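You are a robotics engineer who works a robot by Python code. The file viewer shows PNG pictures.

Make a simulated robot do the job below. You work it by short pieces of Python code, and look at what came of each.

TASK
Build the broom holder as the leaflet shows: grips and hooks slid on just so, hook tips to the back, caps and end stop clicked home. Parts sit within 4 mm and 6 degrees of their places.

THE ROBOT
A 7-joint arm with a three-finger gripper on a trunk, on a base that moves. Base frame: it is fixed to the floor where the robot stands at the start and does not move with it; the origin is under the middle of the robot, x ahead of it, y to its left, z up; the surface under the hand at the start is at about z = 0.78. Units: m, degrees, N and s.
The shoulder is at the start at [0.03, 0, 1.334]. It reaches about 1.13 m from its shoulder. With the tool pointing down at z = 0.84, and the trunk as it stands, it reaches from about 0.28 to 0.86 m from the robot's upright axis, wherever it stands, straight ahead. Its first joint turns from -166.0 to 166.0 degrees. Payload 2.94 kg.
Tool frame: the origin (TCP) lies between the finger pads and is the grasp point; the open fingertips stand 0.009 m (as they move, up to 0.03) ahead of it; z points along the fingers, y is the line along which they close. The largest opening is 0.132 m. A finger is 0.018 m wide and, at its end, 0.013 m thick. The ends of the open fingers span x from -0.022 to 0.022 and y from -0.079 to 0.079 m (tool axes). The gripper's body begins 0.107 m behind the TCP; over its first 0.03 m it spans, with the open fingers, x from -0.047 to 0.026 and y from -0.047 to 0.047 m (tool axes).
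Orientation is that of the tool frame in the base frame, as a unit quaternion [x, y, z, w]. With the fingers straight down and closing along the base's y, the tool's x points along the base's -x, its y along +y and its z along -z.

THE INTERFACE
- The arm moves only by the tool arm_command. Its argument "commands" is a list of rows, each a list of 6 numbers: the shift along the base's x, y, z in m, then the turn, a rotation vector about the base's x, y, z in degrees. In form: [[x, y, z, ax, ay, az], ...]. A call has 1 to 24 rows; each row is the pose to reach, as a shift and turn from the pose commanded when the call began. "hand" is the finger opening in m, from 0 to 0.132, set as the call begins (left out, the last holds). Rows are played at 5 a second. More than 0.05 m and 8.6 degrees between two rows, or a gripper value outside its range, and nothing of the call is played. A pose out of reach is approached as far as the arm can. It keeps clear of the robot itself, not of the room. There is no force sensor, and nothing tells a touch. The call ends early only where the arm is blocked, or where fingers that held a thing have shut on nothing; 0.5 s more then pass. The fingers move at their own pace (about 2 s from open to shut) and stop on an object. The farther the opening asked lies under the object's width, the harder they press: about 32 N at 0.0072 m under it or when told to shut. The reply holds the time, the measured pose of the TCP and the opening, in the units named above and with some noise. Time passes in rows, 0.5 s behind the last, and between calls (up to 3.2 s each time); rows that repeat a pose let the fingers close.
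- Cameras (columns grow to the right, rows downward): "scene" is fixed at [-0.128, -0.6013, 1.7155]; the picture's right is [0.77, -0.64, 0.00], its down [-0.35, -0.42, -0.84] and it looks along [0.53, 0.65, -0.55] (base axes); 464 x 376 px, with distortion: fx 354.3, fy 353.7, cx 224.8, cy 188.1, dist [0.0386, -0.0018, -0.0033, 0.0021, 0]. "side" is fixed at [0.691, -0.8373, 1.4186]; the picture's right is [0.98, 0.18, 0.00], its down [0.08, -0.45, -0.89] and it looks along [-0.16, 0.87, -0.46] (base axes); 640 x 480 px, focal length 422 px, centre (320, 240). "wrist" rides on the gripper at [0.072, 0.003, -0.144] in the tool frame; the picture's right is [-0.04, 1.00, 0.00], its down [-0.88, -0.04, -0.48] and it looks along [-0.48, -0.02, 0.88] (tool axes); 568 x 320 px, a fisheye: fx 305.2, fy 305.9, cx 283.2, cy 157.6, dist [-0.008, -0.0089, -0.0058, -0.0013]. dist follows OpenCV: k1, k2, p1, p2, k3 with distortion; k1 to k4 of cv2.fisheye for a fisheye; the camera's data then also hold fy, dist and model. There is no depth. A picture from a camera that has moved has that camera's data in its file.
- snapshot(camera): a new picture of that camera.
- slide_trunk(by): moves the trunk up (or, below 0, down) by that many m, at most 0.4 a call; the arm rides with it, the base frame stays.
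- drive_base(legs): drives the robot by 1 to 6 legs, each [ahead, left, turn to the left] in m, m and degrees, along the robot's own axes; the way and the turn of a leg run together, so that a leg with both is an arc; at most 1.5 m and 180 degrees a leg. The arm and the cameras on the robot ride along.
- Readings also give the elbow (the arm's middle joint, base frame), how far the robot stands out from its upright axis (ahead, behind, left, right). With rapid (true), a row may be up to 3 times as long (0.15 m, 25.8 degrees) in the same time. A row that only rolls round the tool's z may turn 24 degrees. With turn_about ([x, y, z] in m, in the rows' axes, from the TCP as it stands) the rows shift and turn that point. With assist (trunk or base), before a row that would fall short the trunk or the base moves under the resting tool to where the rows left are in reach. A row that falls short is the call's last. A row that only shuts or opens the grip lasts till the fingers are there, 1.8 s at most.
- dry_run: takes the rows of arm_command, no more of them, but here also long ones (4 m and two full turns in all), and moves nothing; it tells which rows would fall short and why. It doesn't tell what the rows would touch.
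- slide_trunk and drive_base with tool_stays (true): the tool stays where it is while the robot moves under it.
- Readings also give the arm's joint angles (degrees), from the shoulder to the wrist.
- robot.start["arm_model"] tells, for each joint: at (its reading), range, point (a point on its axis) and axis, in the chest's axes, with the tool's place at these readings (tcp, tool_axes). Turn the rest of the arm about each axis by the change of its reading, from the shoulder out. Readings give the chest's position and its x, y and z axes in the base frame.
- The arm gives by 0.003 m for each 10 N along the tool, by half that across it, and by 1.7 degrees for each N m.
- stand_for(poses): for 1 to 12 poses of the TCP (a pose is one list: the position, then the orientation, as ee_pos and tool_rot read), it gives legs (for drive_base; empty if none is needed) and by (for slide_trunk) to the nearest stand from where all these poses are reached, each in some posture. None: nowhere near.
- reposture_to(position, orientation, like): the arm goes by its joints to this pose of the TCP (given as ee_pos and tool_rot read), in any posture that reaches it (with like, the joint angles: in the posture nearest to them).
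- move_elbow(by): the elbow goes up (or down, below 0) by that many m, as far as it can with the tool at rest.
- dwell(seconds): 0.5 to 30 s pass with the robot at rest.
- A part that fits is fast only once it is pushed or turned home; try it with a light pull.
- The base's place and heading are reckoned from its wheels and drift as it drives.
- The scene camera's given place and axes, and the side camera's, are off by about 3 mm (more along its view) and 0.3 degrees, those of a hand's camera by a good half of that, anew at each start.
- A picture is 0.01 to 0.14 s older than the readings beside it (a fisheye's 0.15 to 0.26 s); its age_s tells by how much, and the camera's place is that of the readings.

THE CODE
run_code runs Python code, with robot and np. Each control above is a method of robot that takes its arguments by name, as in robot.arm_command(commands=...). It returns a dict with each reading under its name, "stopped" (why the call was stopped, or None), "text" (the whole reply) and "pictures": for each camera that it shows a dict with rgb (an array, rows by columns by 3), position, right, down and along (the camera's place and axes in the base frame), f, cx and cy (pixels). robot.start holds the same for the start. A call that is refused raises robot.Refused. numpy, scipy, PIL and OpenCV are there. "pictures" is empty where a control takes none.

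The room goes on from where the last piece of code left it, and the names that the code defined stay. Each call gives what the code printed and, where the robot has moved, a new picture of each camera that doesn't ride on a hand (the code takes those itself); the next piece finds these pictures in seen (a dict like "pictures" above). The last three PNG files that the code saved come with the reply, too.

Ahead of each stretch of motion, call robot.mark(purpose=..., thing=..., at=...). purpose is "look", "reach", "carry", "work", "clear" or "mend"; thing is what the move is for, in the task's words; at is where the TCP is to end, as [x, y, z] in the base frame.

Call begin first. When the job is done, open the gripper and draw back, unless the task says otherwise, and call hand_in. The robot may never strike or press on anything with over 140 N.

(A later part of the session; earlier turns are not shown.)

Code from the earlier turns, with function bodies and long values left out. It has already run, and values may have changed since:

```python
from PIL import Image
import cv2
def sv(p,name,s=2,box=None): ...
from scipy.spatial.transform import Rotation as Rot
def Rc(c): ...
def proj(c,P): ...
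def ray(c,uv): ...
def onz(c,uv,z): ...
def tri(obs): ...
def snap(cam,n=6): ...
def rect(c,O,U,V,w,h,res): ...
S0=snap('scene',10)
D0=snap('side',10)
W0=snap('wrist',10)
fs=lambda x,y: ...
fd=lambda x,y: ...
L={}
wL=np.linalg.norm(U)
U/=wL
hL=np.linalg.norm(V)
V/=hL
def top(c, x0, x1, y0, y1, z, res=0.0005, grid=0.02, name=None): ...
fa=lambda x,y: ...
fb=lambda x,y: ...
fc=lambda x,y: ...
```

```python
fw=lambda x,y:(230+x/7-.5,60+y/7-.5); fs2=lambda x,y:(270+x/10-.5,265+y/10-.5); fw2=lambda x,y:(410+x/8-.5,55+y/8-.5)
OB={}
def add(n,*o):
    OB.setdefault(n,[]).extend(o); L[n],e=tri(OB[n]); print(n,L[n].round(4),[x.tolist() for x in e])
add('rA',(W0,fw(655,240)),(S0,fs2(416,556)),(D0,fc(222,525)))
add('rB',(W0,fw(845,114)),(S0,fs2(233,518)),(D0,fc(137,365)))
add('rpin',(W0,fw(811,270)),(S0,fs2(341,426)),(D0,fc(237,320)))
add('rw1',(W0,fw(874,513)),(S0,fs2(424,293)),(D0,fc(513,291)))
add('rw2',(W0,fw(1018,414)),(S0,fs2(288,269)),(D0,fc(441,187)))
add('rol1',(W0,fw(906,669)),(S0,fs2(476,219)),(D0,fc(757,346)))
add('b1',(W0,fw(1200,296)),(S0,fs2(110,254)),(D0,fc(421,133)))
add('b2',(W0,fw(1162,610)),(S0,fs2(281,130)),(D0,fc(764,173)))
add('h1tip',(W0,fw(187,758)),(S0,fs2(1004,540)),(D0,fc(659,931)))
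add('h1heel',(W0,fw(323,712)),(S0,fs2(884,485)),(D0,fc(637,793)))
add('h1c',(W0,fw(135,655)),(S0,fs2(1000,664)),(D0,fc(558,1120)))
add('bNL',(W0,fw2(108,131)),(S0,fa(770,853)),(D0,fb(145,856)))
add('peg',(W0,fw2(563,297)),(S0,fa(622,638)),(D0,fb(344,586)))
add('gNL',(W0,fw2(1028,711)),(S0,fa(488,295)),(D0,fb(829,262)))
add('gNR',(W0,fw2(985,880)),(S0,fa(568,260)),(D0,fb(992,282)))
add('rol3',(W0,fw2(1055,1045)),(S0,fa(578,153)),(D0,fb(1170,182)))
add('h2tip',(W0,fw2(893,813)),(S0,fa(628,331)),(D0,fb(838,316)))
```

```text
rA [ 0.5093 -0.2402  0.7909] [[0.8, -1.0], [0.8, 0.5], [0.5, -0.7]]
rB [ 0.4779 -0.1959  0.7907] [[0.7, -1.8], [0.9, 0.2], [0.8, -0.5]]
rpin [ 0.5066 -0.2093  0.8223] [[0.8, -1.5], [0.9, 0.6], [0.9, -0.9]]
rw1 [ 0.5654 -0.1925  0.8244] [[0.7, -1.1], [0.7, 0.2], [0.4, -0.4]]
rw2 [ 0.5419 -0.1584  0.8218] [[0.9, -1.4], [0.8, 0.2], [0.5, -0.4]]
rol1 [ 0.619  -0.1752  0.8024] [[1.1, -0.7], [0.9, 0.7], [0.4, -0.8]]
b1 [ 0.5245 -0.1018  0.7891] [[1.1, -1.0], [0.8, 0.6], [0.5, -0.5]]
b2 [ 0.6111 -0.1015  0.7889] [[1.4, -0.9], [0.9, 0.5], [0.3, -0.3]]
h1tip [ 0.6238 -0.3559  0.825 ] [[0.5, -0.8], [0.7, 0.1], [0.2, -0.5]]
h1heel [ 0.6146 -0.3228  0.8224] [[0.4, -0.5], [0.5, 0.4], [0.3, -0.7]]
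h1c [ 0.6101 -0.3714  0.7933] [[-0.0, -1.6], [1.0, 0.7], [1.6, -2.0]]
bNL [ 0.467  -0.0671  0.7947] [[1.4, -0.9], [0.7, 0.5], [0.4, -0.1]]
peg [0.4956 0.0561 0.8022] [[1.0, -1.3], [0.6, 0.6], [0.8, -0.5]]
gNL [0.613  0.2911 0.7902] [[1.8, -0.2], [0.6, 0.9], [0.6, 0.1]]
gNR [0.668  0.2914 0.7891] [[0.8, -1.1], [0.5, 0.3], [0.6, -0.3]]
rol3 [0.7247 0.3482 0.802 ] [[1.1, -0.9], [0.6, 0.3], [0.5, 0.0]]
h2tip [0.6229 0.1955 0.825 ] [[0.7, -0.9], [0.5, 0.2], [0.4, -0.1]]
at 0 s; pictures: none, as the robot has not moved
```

```python
sv(D0,'a.png',6,(130,100,270,285))
top(D0,0.38,0.60,-0.10,0.42,0.797,res=0.0004,name='b.png'); top(S0,0.38,0.82,-0.13,0.42,0.797,res=0.0004,name='c.png')
for n,a,b in [('cl1a',(762,659),(463,703)),('cl1b',(795,682),(459,753)),('cl1bolt',(813,654),(525,728)),('cl2bolt',(297,327),(563,166)),('cl2b',(283,352),(512,181)),('stopL',(105,342),(339,64)),('stopR',(190,288),(492,65))]:
    add(n,(S0,fa(*a)),(D0,fb(*b)))
```

```text
cl1a [0.537  0.0129 0.7973] [[0.0, 0.4], [0.3, -0.5]]
cl1b [ 0.5396 -0.0053  0.7947] [[0.1, 0.7], [0.5, -0.8]]
cl1bolt [5.559e-01 5.000e-04 7.992e-01] [[0.0, 0.2], [0.1, -0.2]]
cl2bolt [0.5146 0.3287 0.7993] [[-0.0, 0.3], [0.2, -0.3]]
cl2b [0.4983 0.3187 0.7973] [[-0.0, 0.4], [0.2, -0.4]]
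stopL [0.4257 0.3689 0.811 ] [[-0.0, 0.1], [0.1, -0.1]]
stopR [0.4811 0.3747 0.8134] [[-0.0, 0.3], [0.1, -0.3]]
at 0 s; pictures: a.png, b.png, c.png
```

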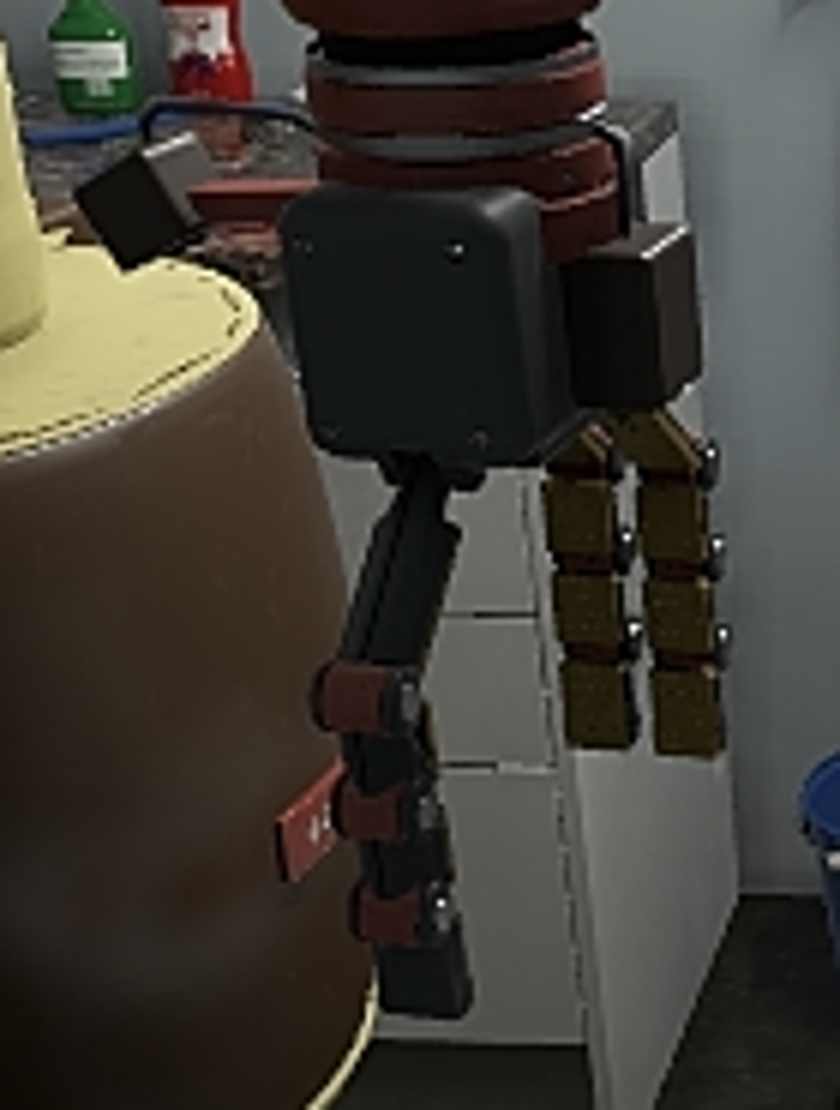

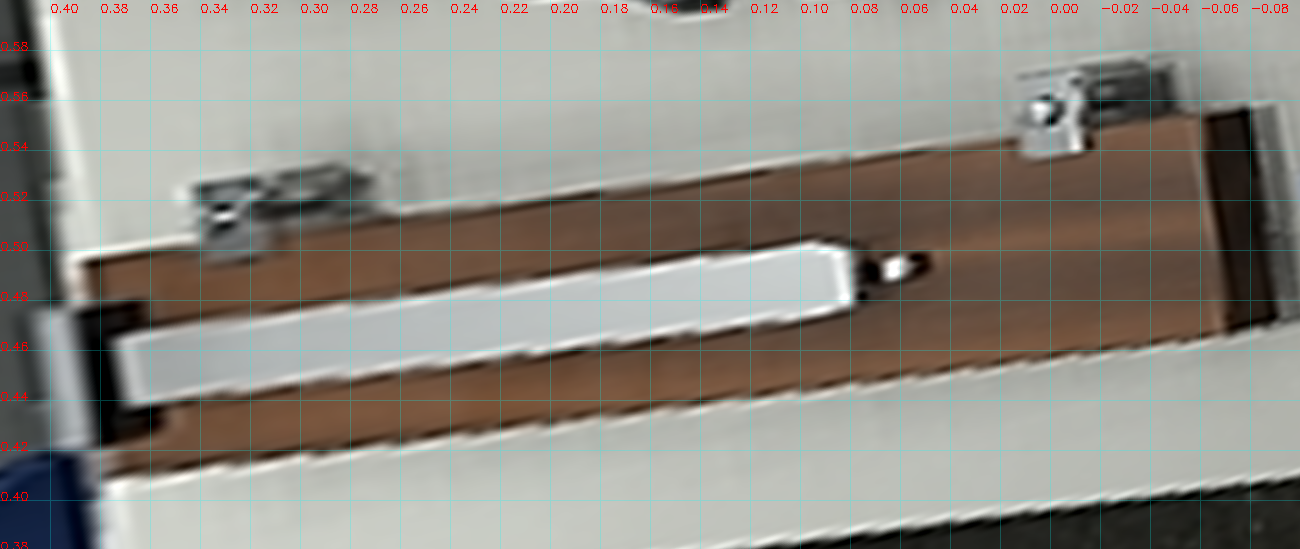

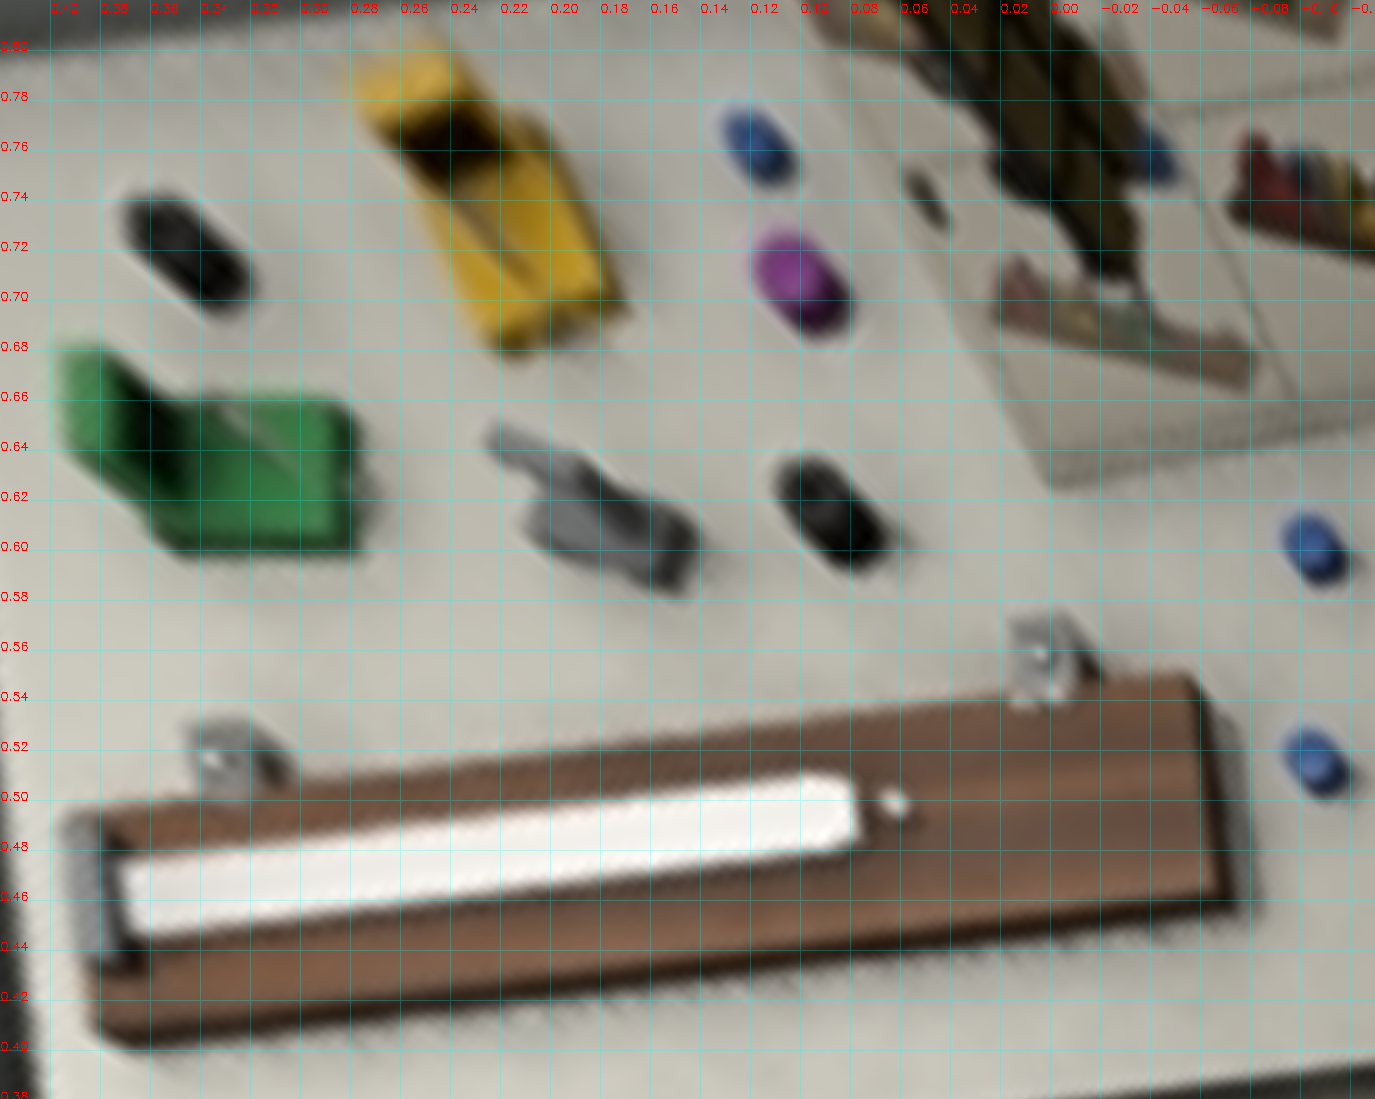

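```python
ps=[robot.snapshot(camera='wrist') for _ in range(8)]
print(ps[0]['text'],ps[0]['taken'])
print(np.array([p['pictures']['wrist']['position'] for p in ps])); print(np.array([p['pictures']['wrist']['along'] for p in ps]))
def Ry(yaw):  # tool down, tool x at heading yaw
    a=np.radians(yaw);x=np.array([np.cos(a),np.sin(a),0]);z=np.array([0,0,-1.]);return np.array([x,np.cross(z,x),z]).T
def dirv(a): a=np.radians(a);return np.array([np.cos(a),np.sin(a),0])
CMD={'p':np.array([0.4398,-0.3034,1.1255]),'yaw':180.0}
def plan(wps,v=0.04,w=8.0,ease=True,blend=0.03):
    # wps: list of (x,y,z,yaw); rounded corners, eased ends
    P=[np.r_[CMD['p'],CMD['yaw']]]+[np.array(q,float) for q in wps]
    pts=[P[0]]
    for i in range(1,len(P)-1):
        a,b,c=P[i-1],P[i],P[i+1]
        la=max(np.linalg.norm((a-b)[:3]),1e-6);lc=max(np.linalg.norm((c-b)[:3]),1e-6)
        A=b+(a-b)*min(.45,blend/la);C=b+(c-b)*min(.45,blend/lc)
        for t in np.linspace(0,1,12): pts.append((1-t)**2*A+2*t*(1-t)*b+t*t*C)
    pts.append(P[-1]);pts=np.array(pts)
    d=np.diff(pts,axis=0);s=np.r_[0,np.cumsum(np.maximum(np.linalg.norm(d[:,:3],axis=1)/v,np.abs(d[:,3])/w)+1e-9)]
    T=s[-1]
    n=1
    while True:
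        sp=np.array([min(1,(i+1)/3,(n-i)/3) if ease else 1 for i in range(n)],float)
        if sp.sum()>=T-1e-6:break
        n+=1
    ss=np.cumsum(sp)/sp.sum()*T
    return np.array([[np.interp(u,s,pts[:,k]) for k in range(4)] for u in ss])
def rows_of(Q): return [[*(q[:3]-CMD['p']).tolist(),0,0,float(q[3]-CMD['yaw'])] for q in Q]
def tyaw(r):
    M=Rot.from_quat(r['tool_rot']).as_matrix();return np.degrees(np.arctan2(M[1,0],M[0,0]))%360,np.degrees(M[:2,2])
def play(Q,hand=None):
    global R_
    Q=np.array(Q);k=int(np.ceil(len(Q)/24))
    for ch in np.array_split(Q,k):
        kw={} if hand is None else {'hand':hand}
        R_=robot.arm_command(commands=rows_of(ch),**kw);hand=None
        CMD['p']=ch[-1][:3].copy();CMD['yaw']=ch[-1][3]
        y,t=tyaw(R_)
        print('t',R_['time_s'],'n',len(ch),'cmd',CMD['p'].round(4),round(CMD['yaw'],1),'err mm',((np.array(R_['ee_pos'])-CMD['p'])*1e3).round(1),'yaw',round(y,2),'tilt',t.round(2),'gap',R_['finger_gap'],'J',R_['joint angles'])
        if R_['stopped']:
            print('STOPPED',R_['text']);raise RuntimeError('stopped')
    return R_
def go(wps,hand=None,**k): return play(plan(wps,**k),hand)
def grip(h,n=1): return play([np.r_[CMD['p'],CMD['yaw']]]*n,h)
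red_yaw=35.4
redc=(L['rA']+L['rB'])/2+dirv(red_yaw)*0.0375;print(redc)
Q=plan([[redc[0],redc[1],0.90,red_yaw]]);print(len(Q));print(robot.dry_run(commands=rows_of(Q))['text'])
for q in ([0.455,0.325,0.826,97.5],[0.74,0.215,0.81,25],[0.616,-0.345,.81,15.5],[0.77,0.125,0.81,180],[0.725,0.35,.81,180]):
    Q=[np.r_[CMD['p'],CMD['yaw']]*.5+np.array(q)*.5,np.array(q)]
    print(q,robot.dry_run(commands=rows_of(Q))['text'])
```

```text
taken 
[[ 0.3685 -0.3003  1.2695]
 [ 0.3685 -0.3003  1.2695]
 [ 0.3685 -0.3003  1.2695]
 [ 0.3685 -0.3003  1.2695]
 [ 0.3685 -0.3003  1.2695]
 [ 0.3685 -0.3003  1.2695]
 [ 0.3685 -0.3003  1.2695]
 [ 0.3685 -0.3003  1.2695]]
[[ 0.4739 -0.0204 -0.8803]
 [ 0.4739 -0.0204 -0.8803]
 [ 0.4739 -0.0204 -0.8803]
 [ 0.4739 -0.0204 -0.8803]
 [ 0.4739 -0.0204 -0.8803]
 [ 0.4739 -0.0204 -0.8803]
 [ 0.4739 -0.0204 -0.8803]
 [ 0.4739 -0.0204 -0.8803]]
[ 0.52418136 -0.19628923  0.79076708]
21
every row is in reach
[0.455, 0.325, 0.826, 97.5] every row is in reach
[0.74, 0.215, 0.81, 25] every row is in reach
[0.616, -0.345, 0.81, 15.5] every row is in reach
[0.77, 0.125, 0.81, 180] every row is in reach
[0.725, 0.35, 0.81, 180] every row is in reach
at 0 s; pictures: scene, side
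```

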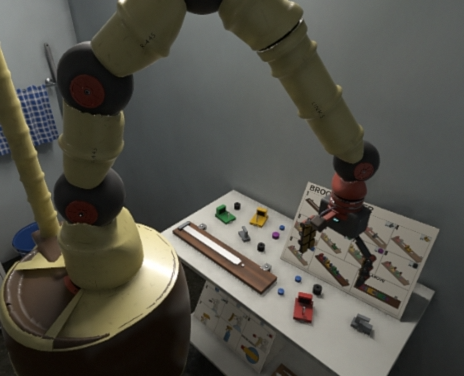

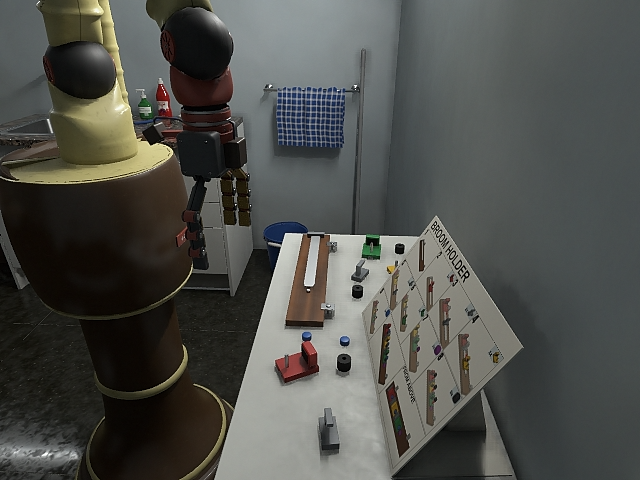

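```python
robot.mark(purpose='reach',thing='red grip',at=[0.524,-0.197,0.812])
go([[0.5235,-0.1975,0.93,red_yaw],[0.5235,-0.1975,0.87,red_yaw]],hand=0.072,w=8.4)
W1=snap('wrist');D1=snap('side');S1=snap('scene');R1=R_
print(R_['text'])
sv(W1,'a.png',2.5);sv(D1,'b.png',7,(230,250,380,400))
```

```text
t 5.4 n 21 cmd [ 0.5235 -0.1975  0.87  ] 35.4 err mm [-1.3  2.4  2.3] yaw 35.64 tilt [-0.11 -0.04] gap 0.0716 J [21.8, 39.4, 34.6, 89.6, -0.1, 16.2, 122.7]
time_s: 5.4
ee_pos: [0.5222, -0.1951, 0.8723]
tool_rot: [0.952, 0.306, -0.001, 0.0]
finger_gap: 0.0716
joint angles: [21.8, 39.4, 34.6, 89.6, -0.1, 16.2, 122.7]
elbow: [0.369, -0.1336, 1.5298]
joints allow a turn about the tool's z of: [50.0, -290.0]
trunk travel left (down, up): [-0.398, 0.142]
robot x, y, heading: [-0.0008, 0.0019, -0.1]
stands out: [0.609, 0.27, 0.27, 0.27]
chest position: [0.0067, -0.0011, 1.3341]
chest axes: [[1.0, 0.0, -0.005], [0.0, 1.0, 0.0009], [0.005, -0.0009, 1.0]]
at 5 s; pictures: scene, side, a.png, b.png
```

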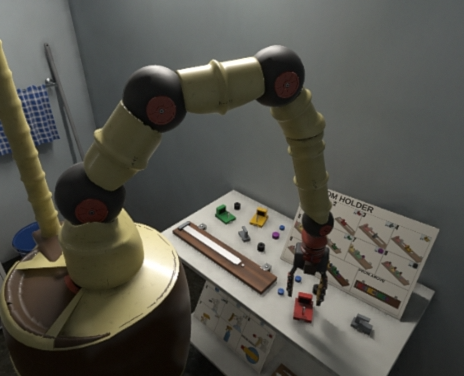

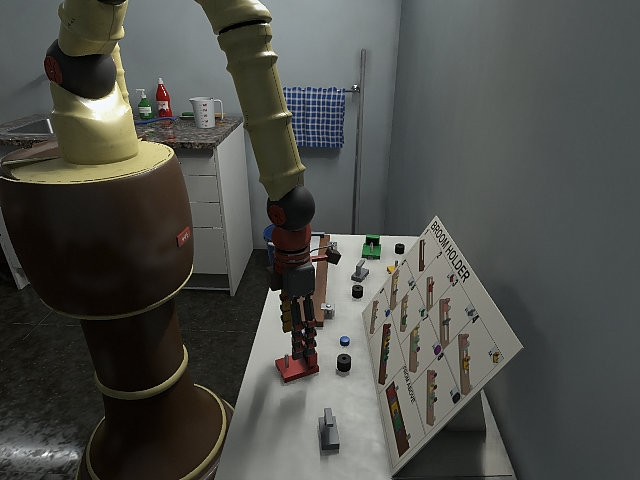

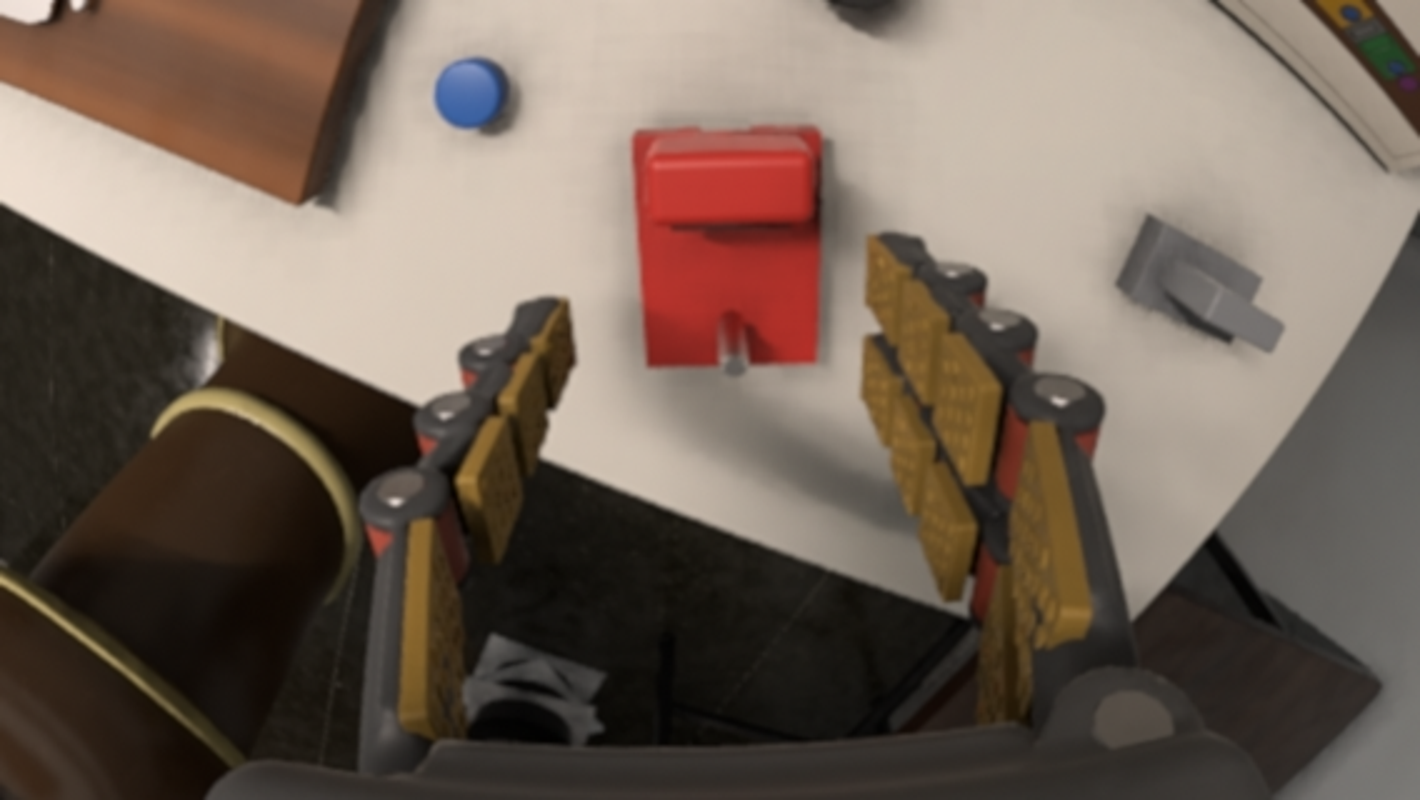

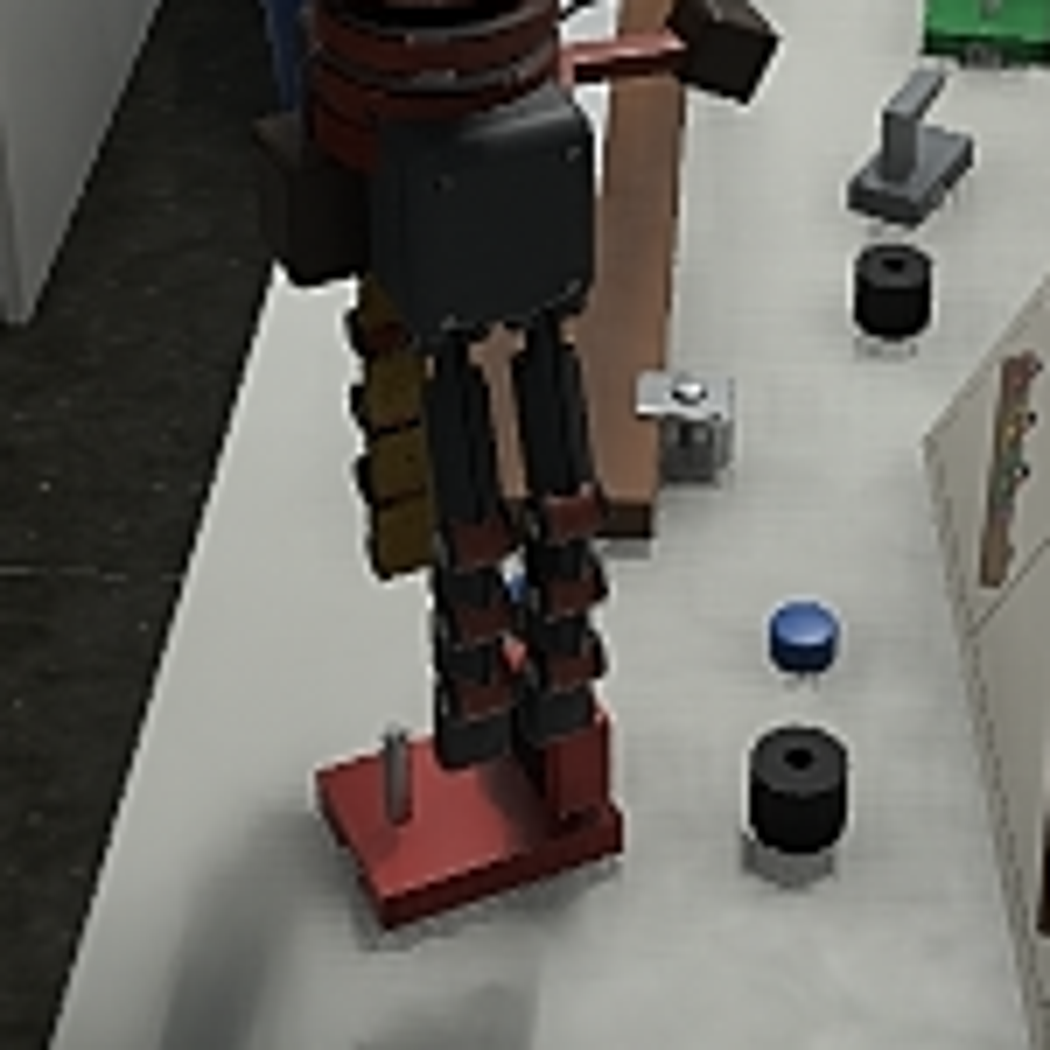

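```python
W1b=snap('wrist');print(W1['position'],W1b['position'],np.abs(W1['rgb'].astype(int)-W1b['rgb']).mean())
def toolT(r): return np.array(r['ee_pos']),Rot.from_quat(r['tool_rot']).as_matrix()
for r,w in((robot.start,W0),(R1,W1),(R1,W1b)):
    p,M=toolT(r);print(((w['position']-p)@M).round(4),(Rc(w)@M).round(4).tolist())
sv(W1b,'a.png',8,(200,35,380,180)); sv(S1,'b.png',12,(270,265,345,330));sv(W1b,'c.png',8,(420,65,540,160))
```

```text
[ 0.5835 -0.1555  1.0165] [ 0.5835 -0.1555  1.0165] 0.38142972417840376
[ 0.0716  0.0032 -0.1439] [[-0.0398, 0.9993, 0.0026], [-0.8787, -0.0337, -0.4761], [-0.4757, -0.0212, 0.8793]]
[ 0.0726  0.0034 -0.1443] [[-0.0427, 0.9991, -0.0011], [-0.8785, -0.0381, -0.4762], [-0.4759, -0.0193, 0.8793]]
[ 0.0726  0.0034 -0.1443] [[-0.0427, 0.9991, -0.0011], [-0.8785, -0.0381, -0.4762], [-0.4759, -0.0193, 0.8793]]
at 5 s; pictures: a.png, b.png, c.png
```

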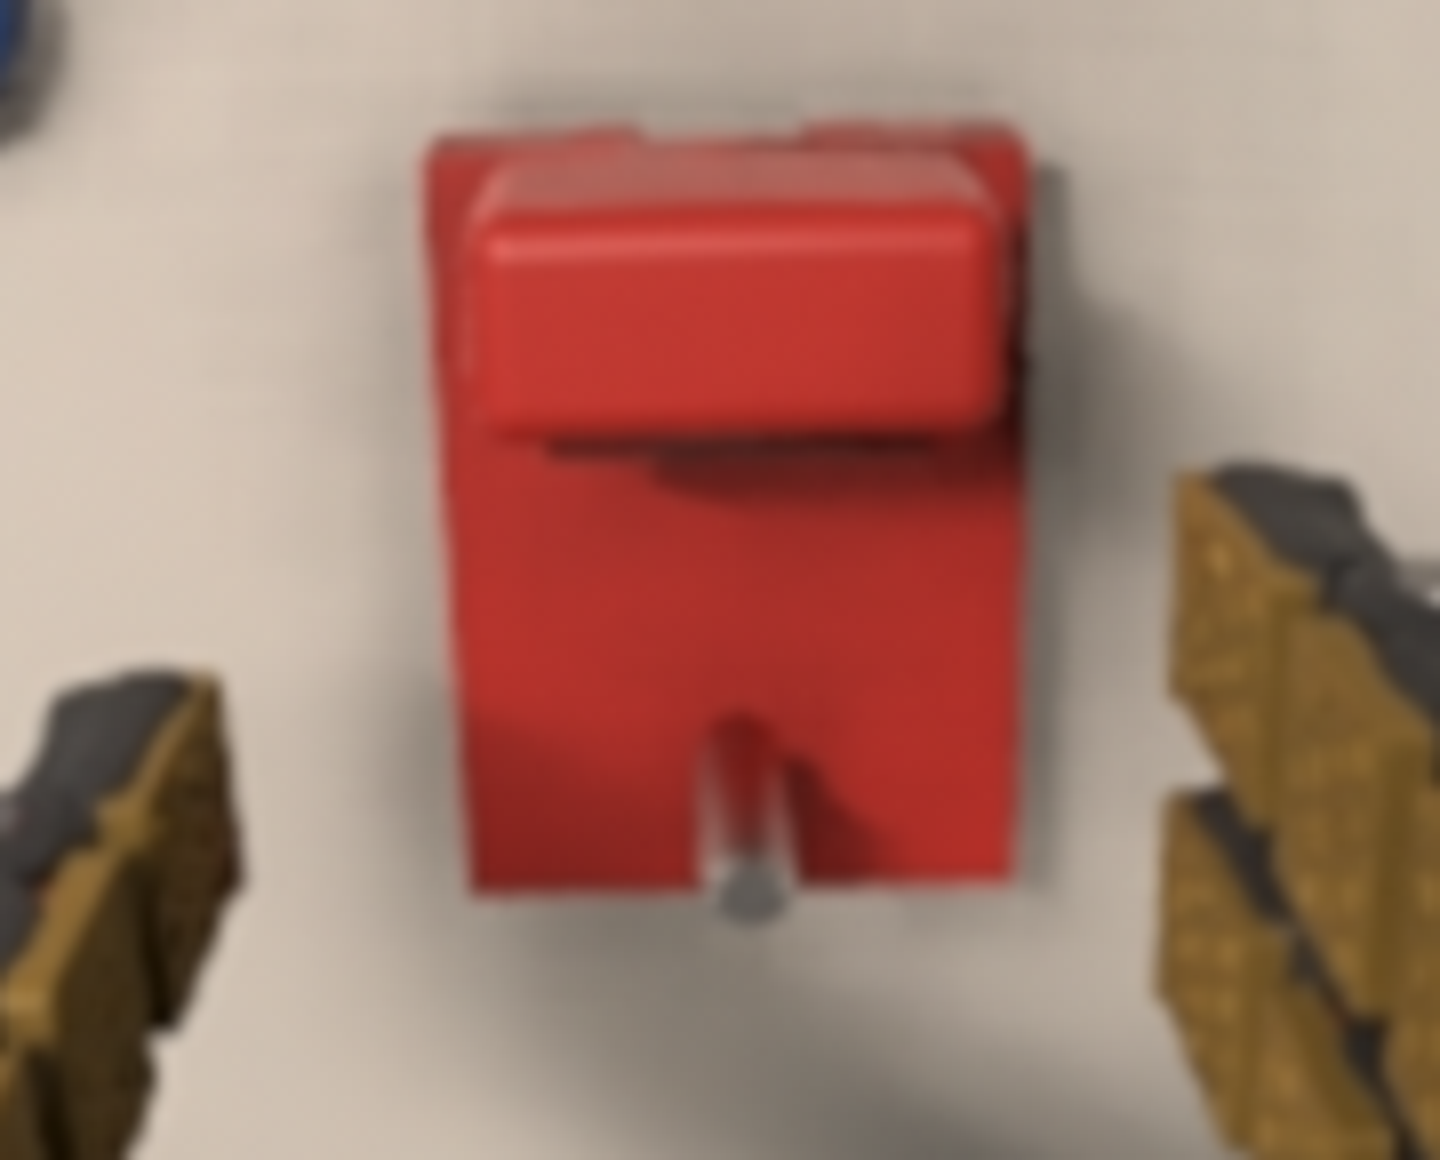

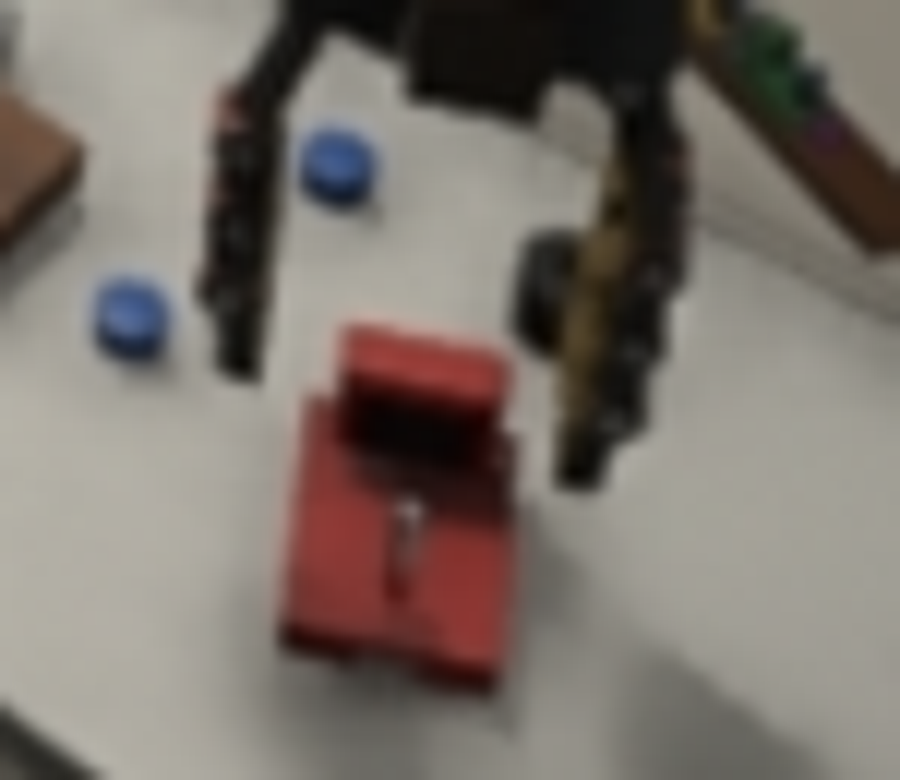

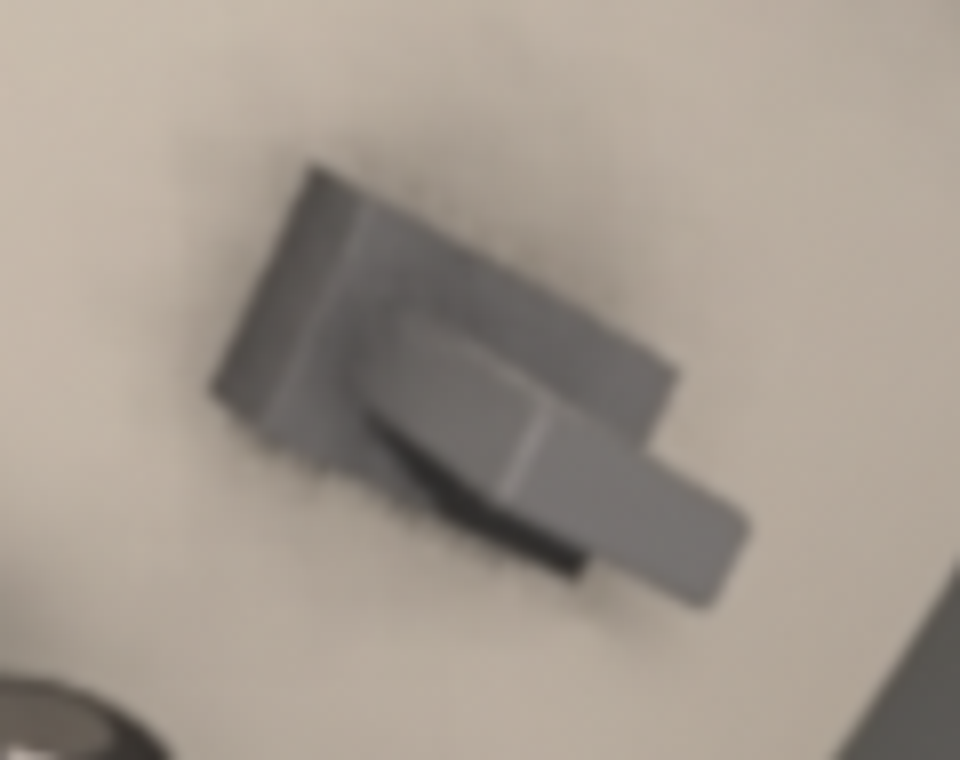

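```python
from scipy.optimize import least_squares
W1=W1b
g1=lambda x,y:(200+x/8-.5,35+y/8-.5); g3=lambda x,y:(420+x/8-.5,65+y/8-.5); g0=lambda x,y:(x/2.5-.5,y/2.5-.5)
add('rA',(W1,g1(1013,882)));add('rB',(W1,g1(472,896)));add('rpin',(W1,g1(751,893)))
add('b1',(W1,g0(468,94)));add('bNL',(W1,g0(301,204)))
add('h1tip',(W1,g3(756,520)));add('h1heel',(W1,g3(548,398)))
OB['h1c']=[OB['h1c'][2]];add('h1c',(W1,g3(578,581)))
add('h1d',(W1,g3(681,371)),(D0,fc(715,1113)),(S0,fs2(1028,607)))
LOG=[(robot.start,W0),(R1,W1)]
def mount():
    ps=[];Rs=[]
    for r,w in LOG:
        p,M=toolT(r);ps.append((w['position']-p)@M);Rs.append(Rc(w)@M)
    return np.mean(ps,0),Rot.from_matrix(Rs).mean().as_matrix()
CP,CR=mount()
def tool_of(w):
    M=Rot.from_matrix(Rc(w).T@CR).as_matrix();return w['position']-M@CP,M
def tcam(w):
    c=dict(w);c['position']=CP;c['right'],c['down'],c['along']=CR;return c
# pad corners: (x, side, uv)
PAD={0.0716:[(0.022,1,g1(1177,475)),(0.004,1,g1(1170,692)),(-0.004,1,g1(1165,796)),(-0.022,1,g1(1155,992)),(0.009,-1,g1(217,674)),(-0.009,-1,g1(246,882))],
 0.132:[(0.022,1,g0(1018,263)),(0.004,1,g0(1008,333)),(-0.004,1,g0(1002,368)),(-0.022,1,g0(993,430)),(0.009,-1,g0(429,336)),(-0.009,-1,g0(444,404))]}
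tc=tcam(W1)
for g,l in PAD.items():
    for x,s,uv in l:
        v=ray(tc,uv);t=(x-CP[0])/v[0];t2=(s*g/2-CP[1])/v[1];print(g,x,s,((CP+v*t)*1e3).round(1),((CP+v*t2)*1e3).round(1))
```

```text
rA [ 0.5095 -0.242   0.7929] [[-0.2, -0.5], [1.4, 0.5], [0.4, -0.7], [-4.1, -0.4]]
rB [ 0.478  -0.1974  0.7921] [[-0.0, -1.6], [1.3, 0.3], [0.6, -0.5], [-3.0, -0.5]]
rpin [ 0.5066 -0.2111  0.8242] [[-0.2, -1.2], [1.4, 0.6], [0.6, -1.0], [-4.0, -0.8]]
b1 [ 0.525  -0.1031  0.7894] [[0.5, -0.7], [1.2, 0.7], [0.6, -0.2], [-4.1, 0.2]]
bNL [ 0.4673 -0.0681  0.7945] [[0.8, -0.8], [1.0, 0.7], [0.4, 0.2], [-3.3, 0.0]]
h1tip [ 0.6239 -0.3569  0.8271] [[-0.1, -0.1], [1.2, -0.2], [0.2, -0.9], [-3.3, 0.1]]
h1heel [ 0.6148 -0.3239  0.8244] [[-0.2, 0.2], [1.0, 0.2], [0.3, -1.0], [-3.6, 0.1]]
h1c [ 0.6093 -0.3765  0.7946] [[0.6, 0.0], [-0.5, 0.8]]
h1d [ 0.6362 -0.3662  0.7932] [[-2.8, -0.5], [-0.0, -1.5], [1.4, 0.3]]
0.0716 0.022 1 [22.  37.5 22.1] [24.4 35.8 14.1]
0.0716 0.004 1 [ 4.  38.2 25.2] [ 8.6 35.8 13.6]
0.0716 -0.004 1 [-4.  37.9 23.9] [ 0.6 35.8 13.7]
0.0716 -0.022 1 [-22.   38.3  25.7] [-15.2  35.8  13.4]
0.0716 0.009 -1 [  9.  -33.   23.4] [  4.1 -35.8  36.3]
0.0716 -0.009 -1 [ -9.  -33.1  25.1] [-14.9 -35.8  37.4]
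0.132 0.022 1 [22.  67.   2.6] [22.8 66.   0.3]
0.132 0.004 1 [ 4.  68.2  6.2] [ 6.3 66.   1.2]
0.132 -0.004 1 [-4.  67.2  4.6] [-2.6 66.   1.9]
0.132 -0.022 1 [-22.   68.3   7. ] [-18.7  66.    1.6]
0.132 0.009 -1 [  9.  -62.2   5.1] [  5.3 -66.   13.8]
0.132 -0.009 -1 [ -9.  -62.6   6.2] [-13.2 -66.   13.9]
at 5 s; pictures: none, as the robot has not moved
```

```python
def kind(c): return 2 if c.get('model')=='fisheye' else (0 if c.get('model')=='radial' else 1)
COR=np.zeros((3,6))
def fix(c,cor=None):
    k=(COR if cor is None else cor)[kind(c)];R0=Rc(c);o=dict(c)
    o['position']=np.array(c['position'])+k[:3]@R0
    o['right'],o['down'],o['along']=Rot.from_rotvec(k[3:]).as_matrix()@R0
    return o
EXTRA=[]  # (camera, world point fn(tipz dict), uv)
def ba(verbose=True):
    global COR,TIP,CP,CR
    CP,CR=mount();tc=tcam(W1)
    names=[n for n in OB if len(OB[n])>1];gs=list(PAD)
    x0=np.r_[COR.ravel(),np.ravel([[0.02,0] for g in gs]),np.ravel([L[n] for n in names])]
    def res(x,det=False):
        cor=x[:18].reshape(3,6);tp=x[18:18+2*len(gs)].reshape(-1,2);P=x[18+2*len(gs):].reshape(-1,3);r=[];cache={};D={}
        for n,p in zip(names,P):
            for c,uv in OB[n]:
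                if id(c) not in cache: cache[id(c)]=fix(c,cor)
                e=proj(cache[id(c)],p)-uv;r.extend(e/0.4);D.setdefault(n,[]).append(e.round(1).tolist())
        t=fix(tc,cor)
        for g,(z,dg) in zip(gs,tp):
            for xx,s,uv in PAD[g]:
                e=proj(t,[xx,s*(g/2+dg),z])-uv;r.extend(e/0.7);D.setdefault(g,[]).append(e.round(1).tolist())
            r.append(dg/0.001)
        for k,sg in enumerate((1,1,.6)):
            r.extend(cor[k,:3]/(np.array([.003,.003,.005])*sg));r.extend(cor[k,3:]/np.radians(.3*sg))
        return D if det else np.array(r)
    s=least_squares(res,x0,loss='soft_l1',f_scale=1.5,x_scale=1e-3);x=s.x
    COR=x[:18].reshape(3,6);TIP=dict(zip(gs,x[18:18+2*len(gs)].reshape(-1,2)))
    for n,p in zip(names,x[18+2*len(gs):].reshape(-1,3)):L[n]=p
    sd=np.sqrt(np.diag(np.linalg.inv(s.jac.T@s.jac)))
    print('cor mm',(COR[:,:3]*1e3).round(1).tolist(),'deg',np.degrees(COR[:,3:]).round(2).tolist(),'sd wrist',(sd[12:15]*1e3).round(1),np.degrees(sd[15:18]).round(2));print({g:(v*1e3).round(1).tolist() for g,v in TIP.items()})
    if verbose:
        for n,e in res(x,True).items():
            if verbose is True or n in verbose: print(n,L[n].round(4) if n in L else '',e)
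ba()
```

```text
cor mm [[1.1, 0.3, 0.1], [0.7, -0.9, 0.6], [-3.6, -1.0, -0.8]] deg [[-0.01, -0.19, 0.1], [-0.04, -0.06, 0.06], [0.22, -0.33, -0.02]] sd wrist [0.3 1.3 2.1] [0.13 0.08 0.1 ]
{0.0716: [25.6, 0.1], 0.132: [6.7, -0.1]}
rA [ 0.5106 -0.2427  0.7945] [[-0.1, 0.1], [0.0, 0.1], [-0.2, -0.2], [0.0, -0.1]]
rB [ 0.479  -0.1978  0.794 ] [[0.4, -1.1], [-0.1, -0.2], [0.1, -0.2], [0.5, -0.1]]
rpin [ 0.5073 -0.2114  0.8258] [[0.3, -0.7], [-0.1, 0.2], [-0.0, -0.6], [0.4, -0.1]]
rw1 [ 0.5668 -0.1949  0.8276] [[-0.0, 0.0], [-0.1, -0.2], [-0.1, 0.1]]
rw2 [ 0.5434 -0.1612  0.8255] [[0.0, -0.1], [0.2, -0.2], [0.0, 0.0]]
rol1 [ 0.6203 -0.1778  0.8053] [[0.1, 0.1], [0.1, 0.5], [-0.0, -0.1]]
b1 [ 0.5262 -0.1045  0.7921] [[0.2, 0.1], [0.1, 0.2], [0.1, 0.1], [0.0, 0.1]]
b2 [ 0.6123 -0.1047  0.7927] [[0.3, 0.1], [0.3, 0.1], [-0.1, 0.1]]
h1tip [ 0.6257 -0.3578  0.8284] [[-0.2, 0.6], [-0.1, -0.5], [0.1, 0.2], [-0.4, 0.2]]
h1heel [ 0.6164 -0.3247  0.8253] [[-0.2, 0.8], [-0.3, -0.1], [0.2, 0.1], [-0.3, 0.1]]
h1c [ 0.6099 -0.3749  0.7954] [[0.0, 0.0], [-0.0, 0.0]]
bNL [ 0.469 -0.07   0.797] [[0.3, 0.3], [0.1, 0.2], [-0.0, 0.7], [-0.1, 0.1]]
peg [0.4971 0.0519 0.8064] [[-0.0, -0.2], [0.1, 0.2], [0.2, -0.2]]
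gNL [0.6133 0.2854 0.7949] [[0.5, 0.4], [0.0, 0.6], [-0.1, 0.3]]
gNR [0.6685 0.286  0.7946] [[-0.4, -0.2], [-0.0, -0.2], [0.1, -0.3]]
rol3 [0.7249 0.3423 0.8077] [[-0.1, -0.1], [0.0, -0.2], [0.0, -0.1]]
h2tip [0.6237 0.1913 0.8295] [[-0.3, -0.0], [-0.2, -0.3], [-0.0, -0.1]]
cl1a [0.5392 0.0074 0.8021] [[0.0, 0.1], [0.0, -0.0]]
cl1b [ 0.5417 -0.0108  0.7993] [[0.0, 0.4], [0.1, -0.2]]
cl1bolt [ 0.5582 -0.0048  0.8044] [[-0.0, -0.3], [-0.1, 0.2]]
cl2bolt [0.5172 0.3213 0.8042] [[0.0, -0.1], [-0.0, 0.1]]
cl2b [0.501  0.3114 0.8021] [[-0.0, 0.0], [0.0, -0.0]]
stopL [0.4289 0.3617 0.8157] [[0.0, -0.3], [-0.1, 0.2]]
stopR [0.484  0.3671 0.8181] [[0.0, -0.1], [-0.0, 0.1]]
h1d [ 0.6379 -0.3675  0.7946] [[-0.0, -0.1], [-0.1, -0.1], [0.2, 0.1]]
0.0716  [[0.3, -0.7], [0.0, 0.5], [0.0, -0.5], [-0.2, 0.5], [0.2, -0.5], [-0.1, 0.3]]
0.132  [[-0.7, -1.3], [-0.4, 0.6], [0.3, -0.9], [-0.3, 0.7], [-0.6, -0.2], [-0.6, 0.4]]
at 5 s; pictures: none, as the robot has not moved
```

```python
w=fix(W1)
A=onz(w,g1(1013,882),.7943);B=onz(w,g1(472,896),.7943);C=onz(w,g1(1031,147),.7943);Dd=onz(w,g1(422,158),.7943)
print(A,B,C,Dd,np.linalg.norm(A-B),np.linalg.norm(C-Dd),np.linalg.norm(A-C))
ang=lambda v:np.degrees(np.arctan2(v[1],v[0]))
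redc=(A+B+C+Dd)/4;print(redc,ang(C-A),ang(Dd-B),ang(B-A)-90)
print('slot',np.linalg.norm(onz(w,g1(640,128),.781)-onz(w,g1(803,124),.781)))
d=fix(D0)
def zon(c,uv,xy):
    v=ray(c,uv);o=c['position'];t=(np.array(xy[:2])-o[:2])@v[:2]/(v[:2]@v[:2]);return o[2]+t*v[2]
print('table',zon(d,fc(226,568),L['rA']),zon(d,fc(712,1163),L['h1d']),zon(d,fb(145,907),L['bNL']))
print(tool_of(W1)[0],ang(tool_of(W1)[1][:,0]),tool_of(W0)[0])
```

```text
[ 0.51047719 -0.24286202  0.7943    ] [ 0.47881948 -0.19742603  0.7943    ] [ 0.57199138 -0.19979294  0.7943    ] [ 0.54041723 -0.15412793  0.7943    ] 0.05537725141363423 0.05551775016665195 0.07509288251245477
[ 0.52542632 -0.19855223  0.7943    ] 34.99773471247034 35.104031154124606 34.86700471652486
slot 0.015633378422127597
table 0.7811365807469248 0.7803577599639558 0.7823053447662655
[ 0.52275983 -0.19502225  0.87254624] 35.55244992985628 [ 0.44029903 -0.30366338  1.12525143]
at 5 s; pictures: none, as the robot has not moved
```

```python
def look(n=5):
    global W,TP,TM
    W=snap('wrist',n);LOG.append((R_,W));TP,TM=tool_of(W)
    print('tcp',TP.round(4),'yaw',round(ang(TM[:,0]),2),'tilt',np.degrees(TM[:2,2]).round(2),'off',((TP-CMD['p'])*1e3).round(1))
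    return W
CMD['p']=tool_of(W1)[0].copy();CMD['yaw']=35.55
go([[0.5254,-0.1986,0.8148,35.0]],v=0.02)
W2=look();D2=snap('side')
sv(W2,'a.png',2.5);sv(D2,'b.png',10,(255,300,355,400))
```

```text
t 6.8 n 5 cmd [ 0.5254 -0.1986  0.8148] 35.0 err mm [ 0.5 -1.  -1.1] yaw 35.02 tilt [-0.25  0.04] gap 0.0716 J [22.0, 46.9, 35.3, 84.0, 0.0, 13.7, 122.9]
tcp [ 0.525  -0.1986  0.8142] yaw 35.03 tilt [-0.17 -0.07] off [-0.4 -0.  -0.6]
at 7 s; pictures: scene, side, a.png, b.png
```

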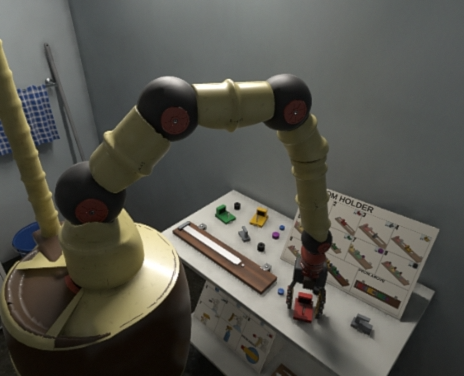

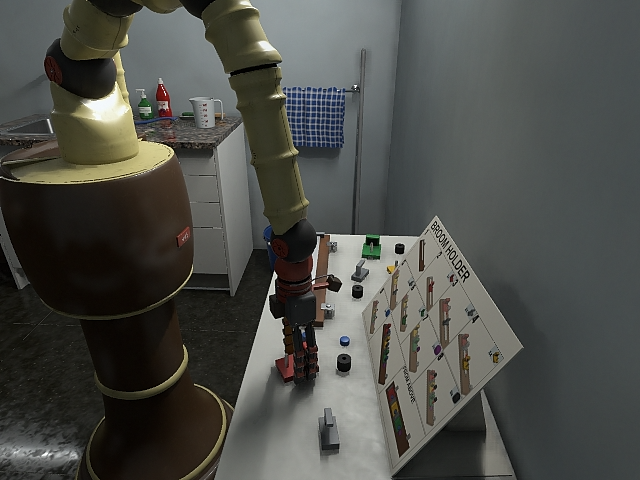

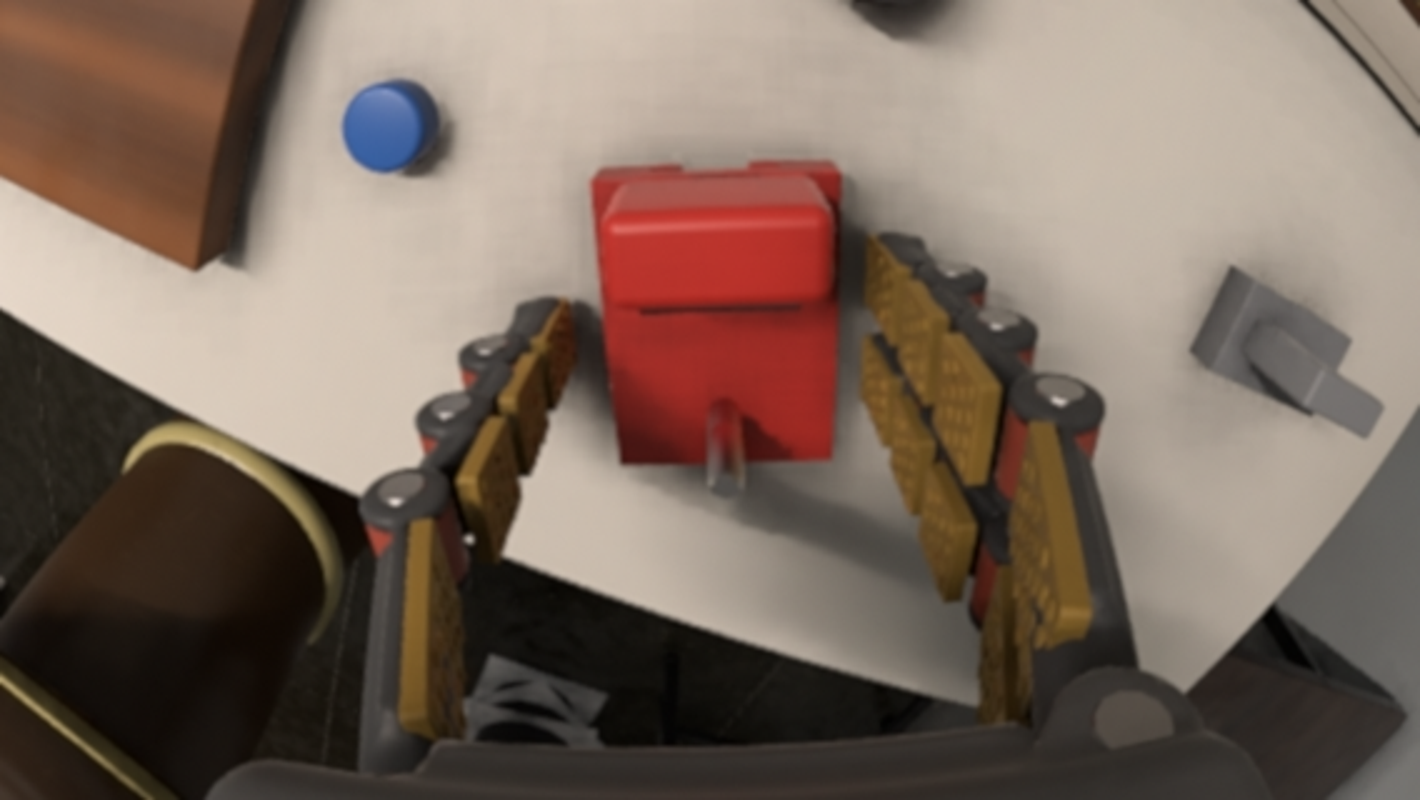

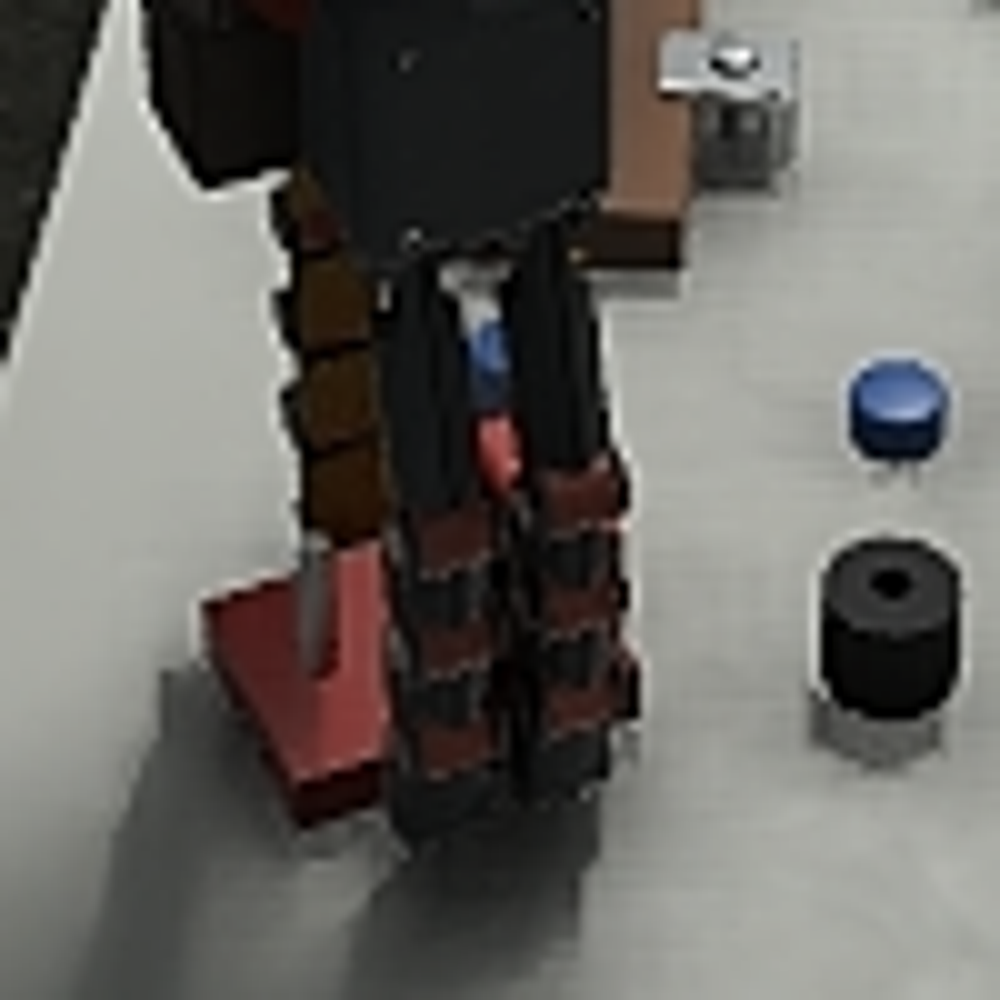

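```python
grip(0.046,2)
W3=look()
sv(W3,'a.png',7,(190,50,390,210));sv(W2,'b.png',7,(190,50,390,210));sv(W2,'c.png',10,(465,95,565,185))
```

```text
t 8.2 n 2 cmd [ 0.5254 -0.1986  0.8148] 35.0 err mm [ 0.7 -1.1 -0.7] yaw 34.55 tilt [-0.25  0.04] gap 0.0556 J [22.0, 46.8, 35.3, 83.9, 0.0, 13.9, 123.4]
tcp [ 0.5255 -0.1992  0.8135] yaw 34.57 tilt [-0.15 -0.02] off [ 0.1 -0.6 -1.3]
at 8 s; pictures: scene, side, a.png, b.png, c.png
```

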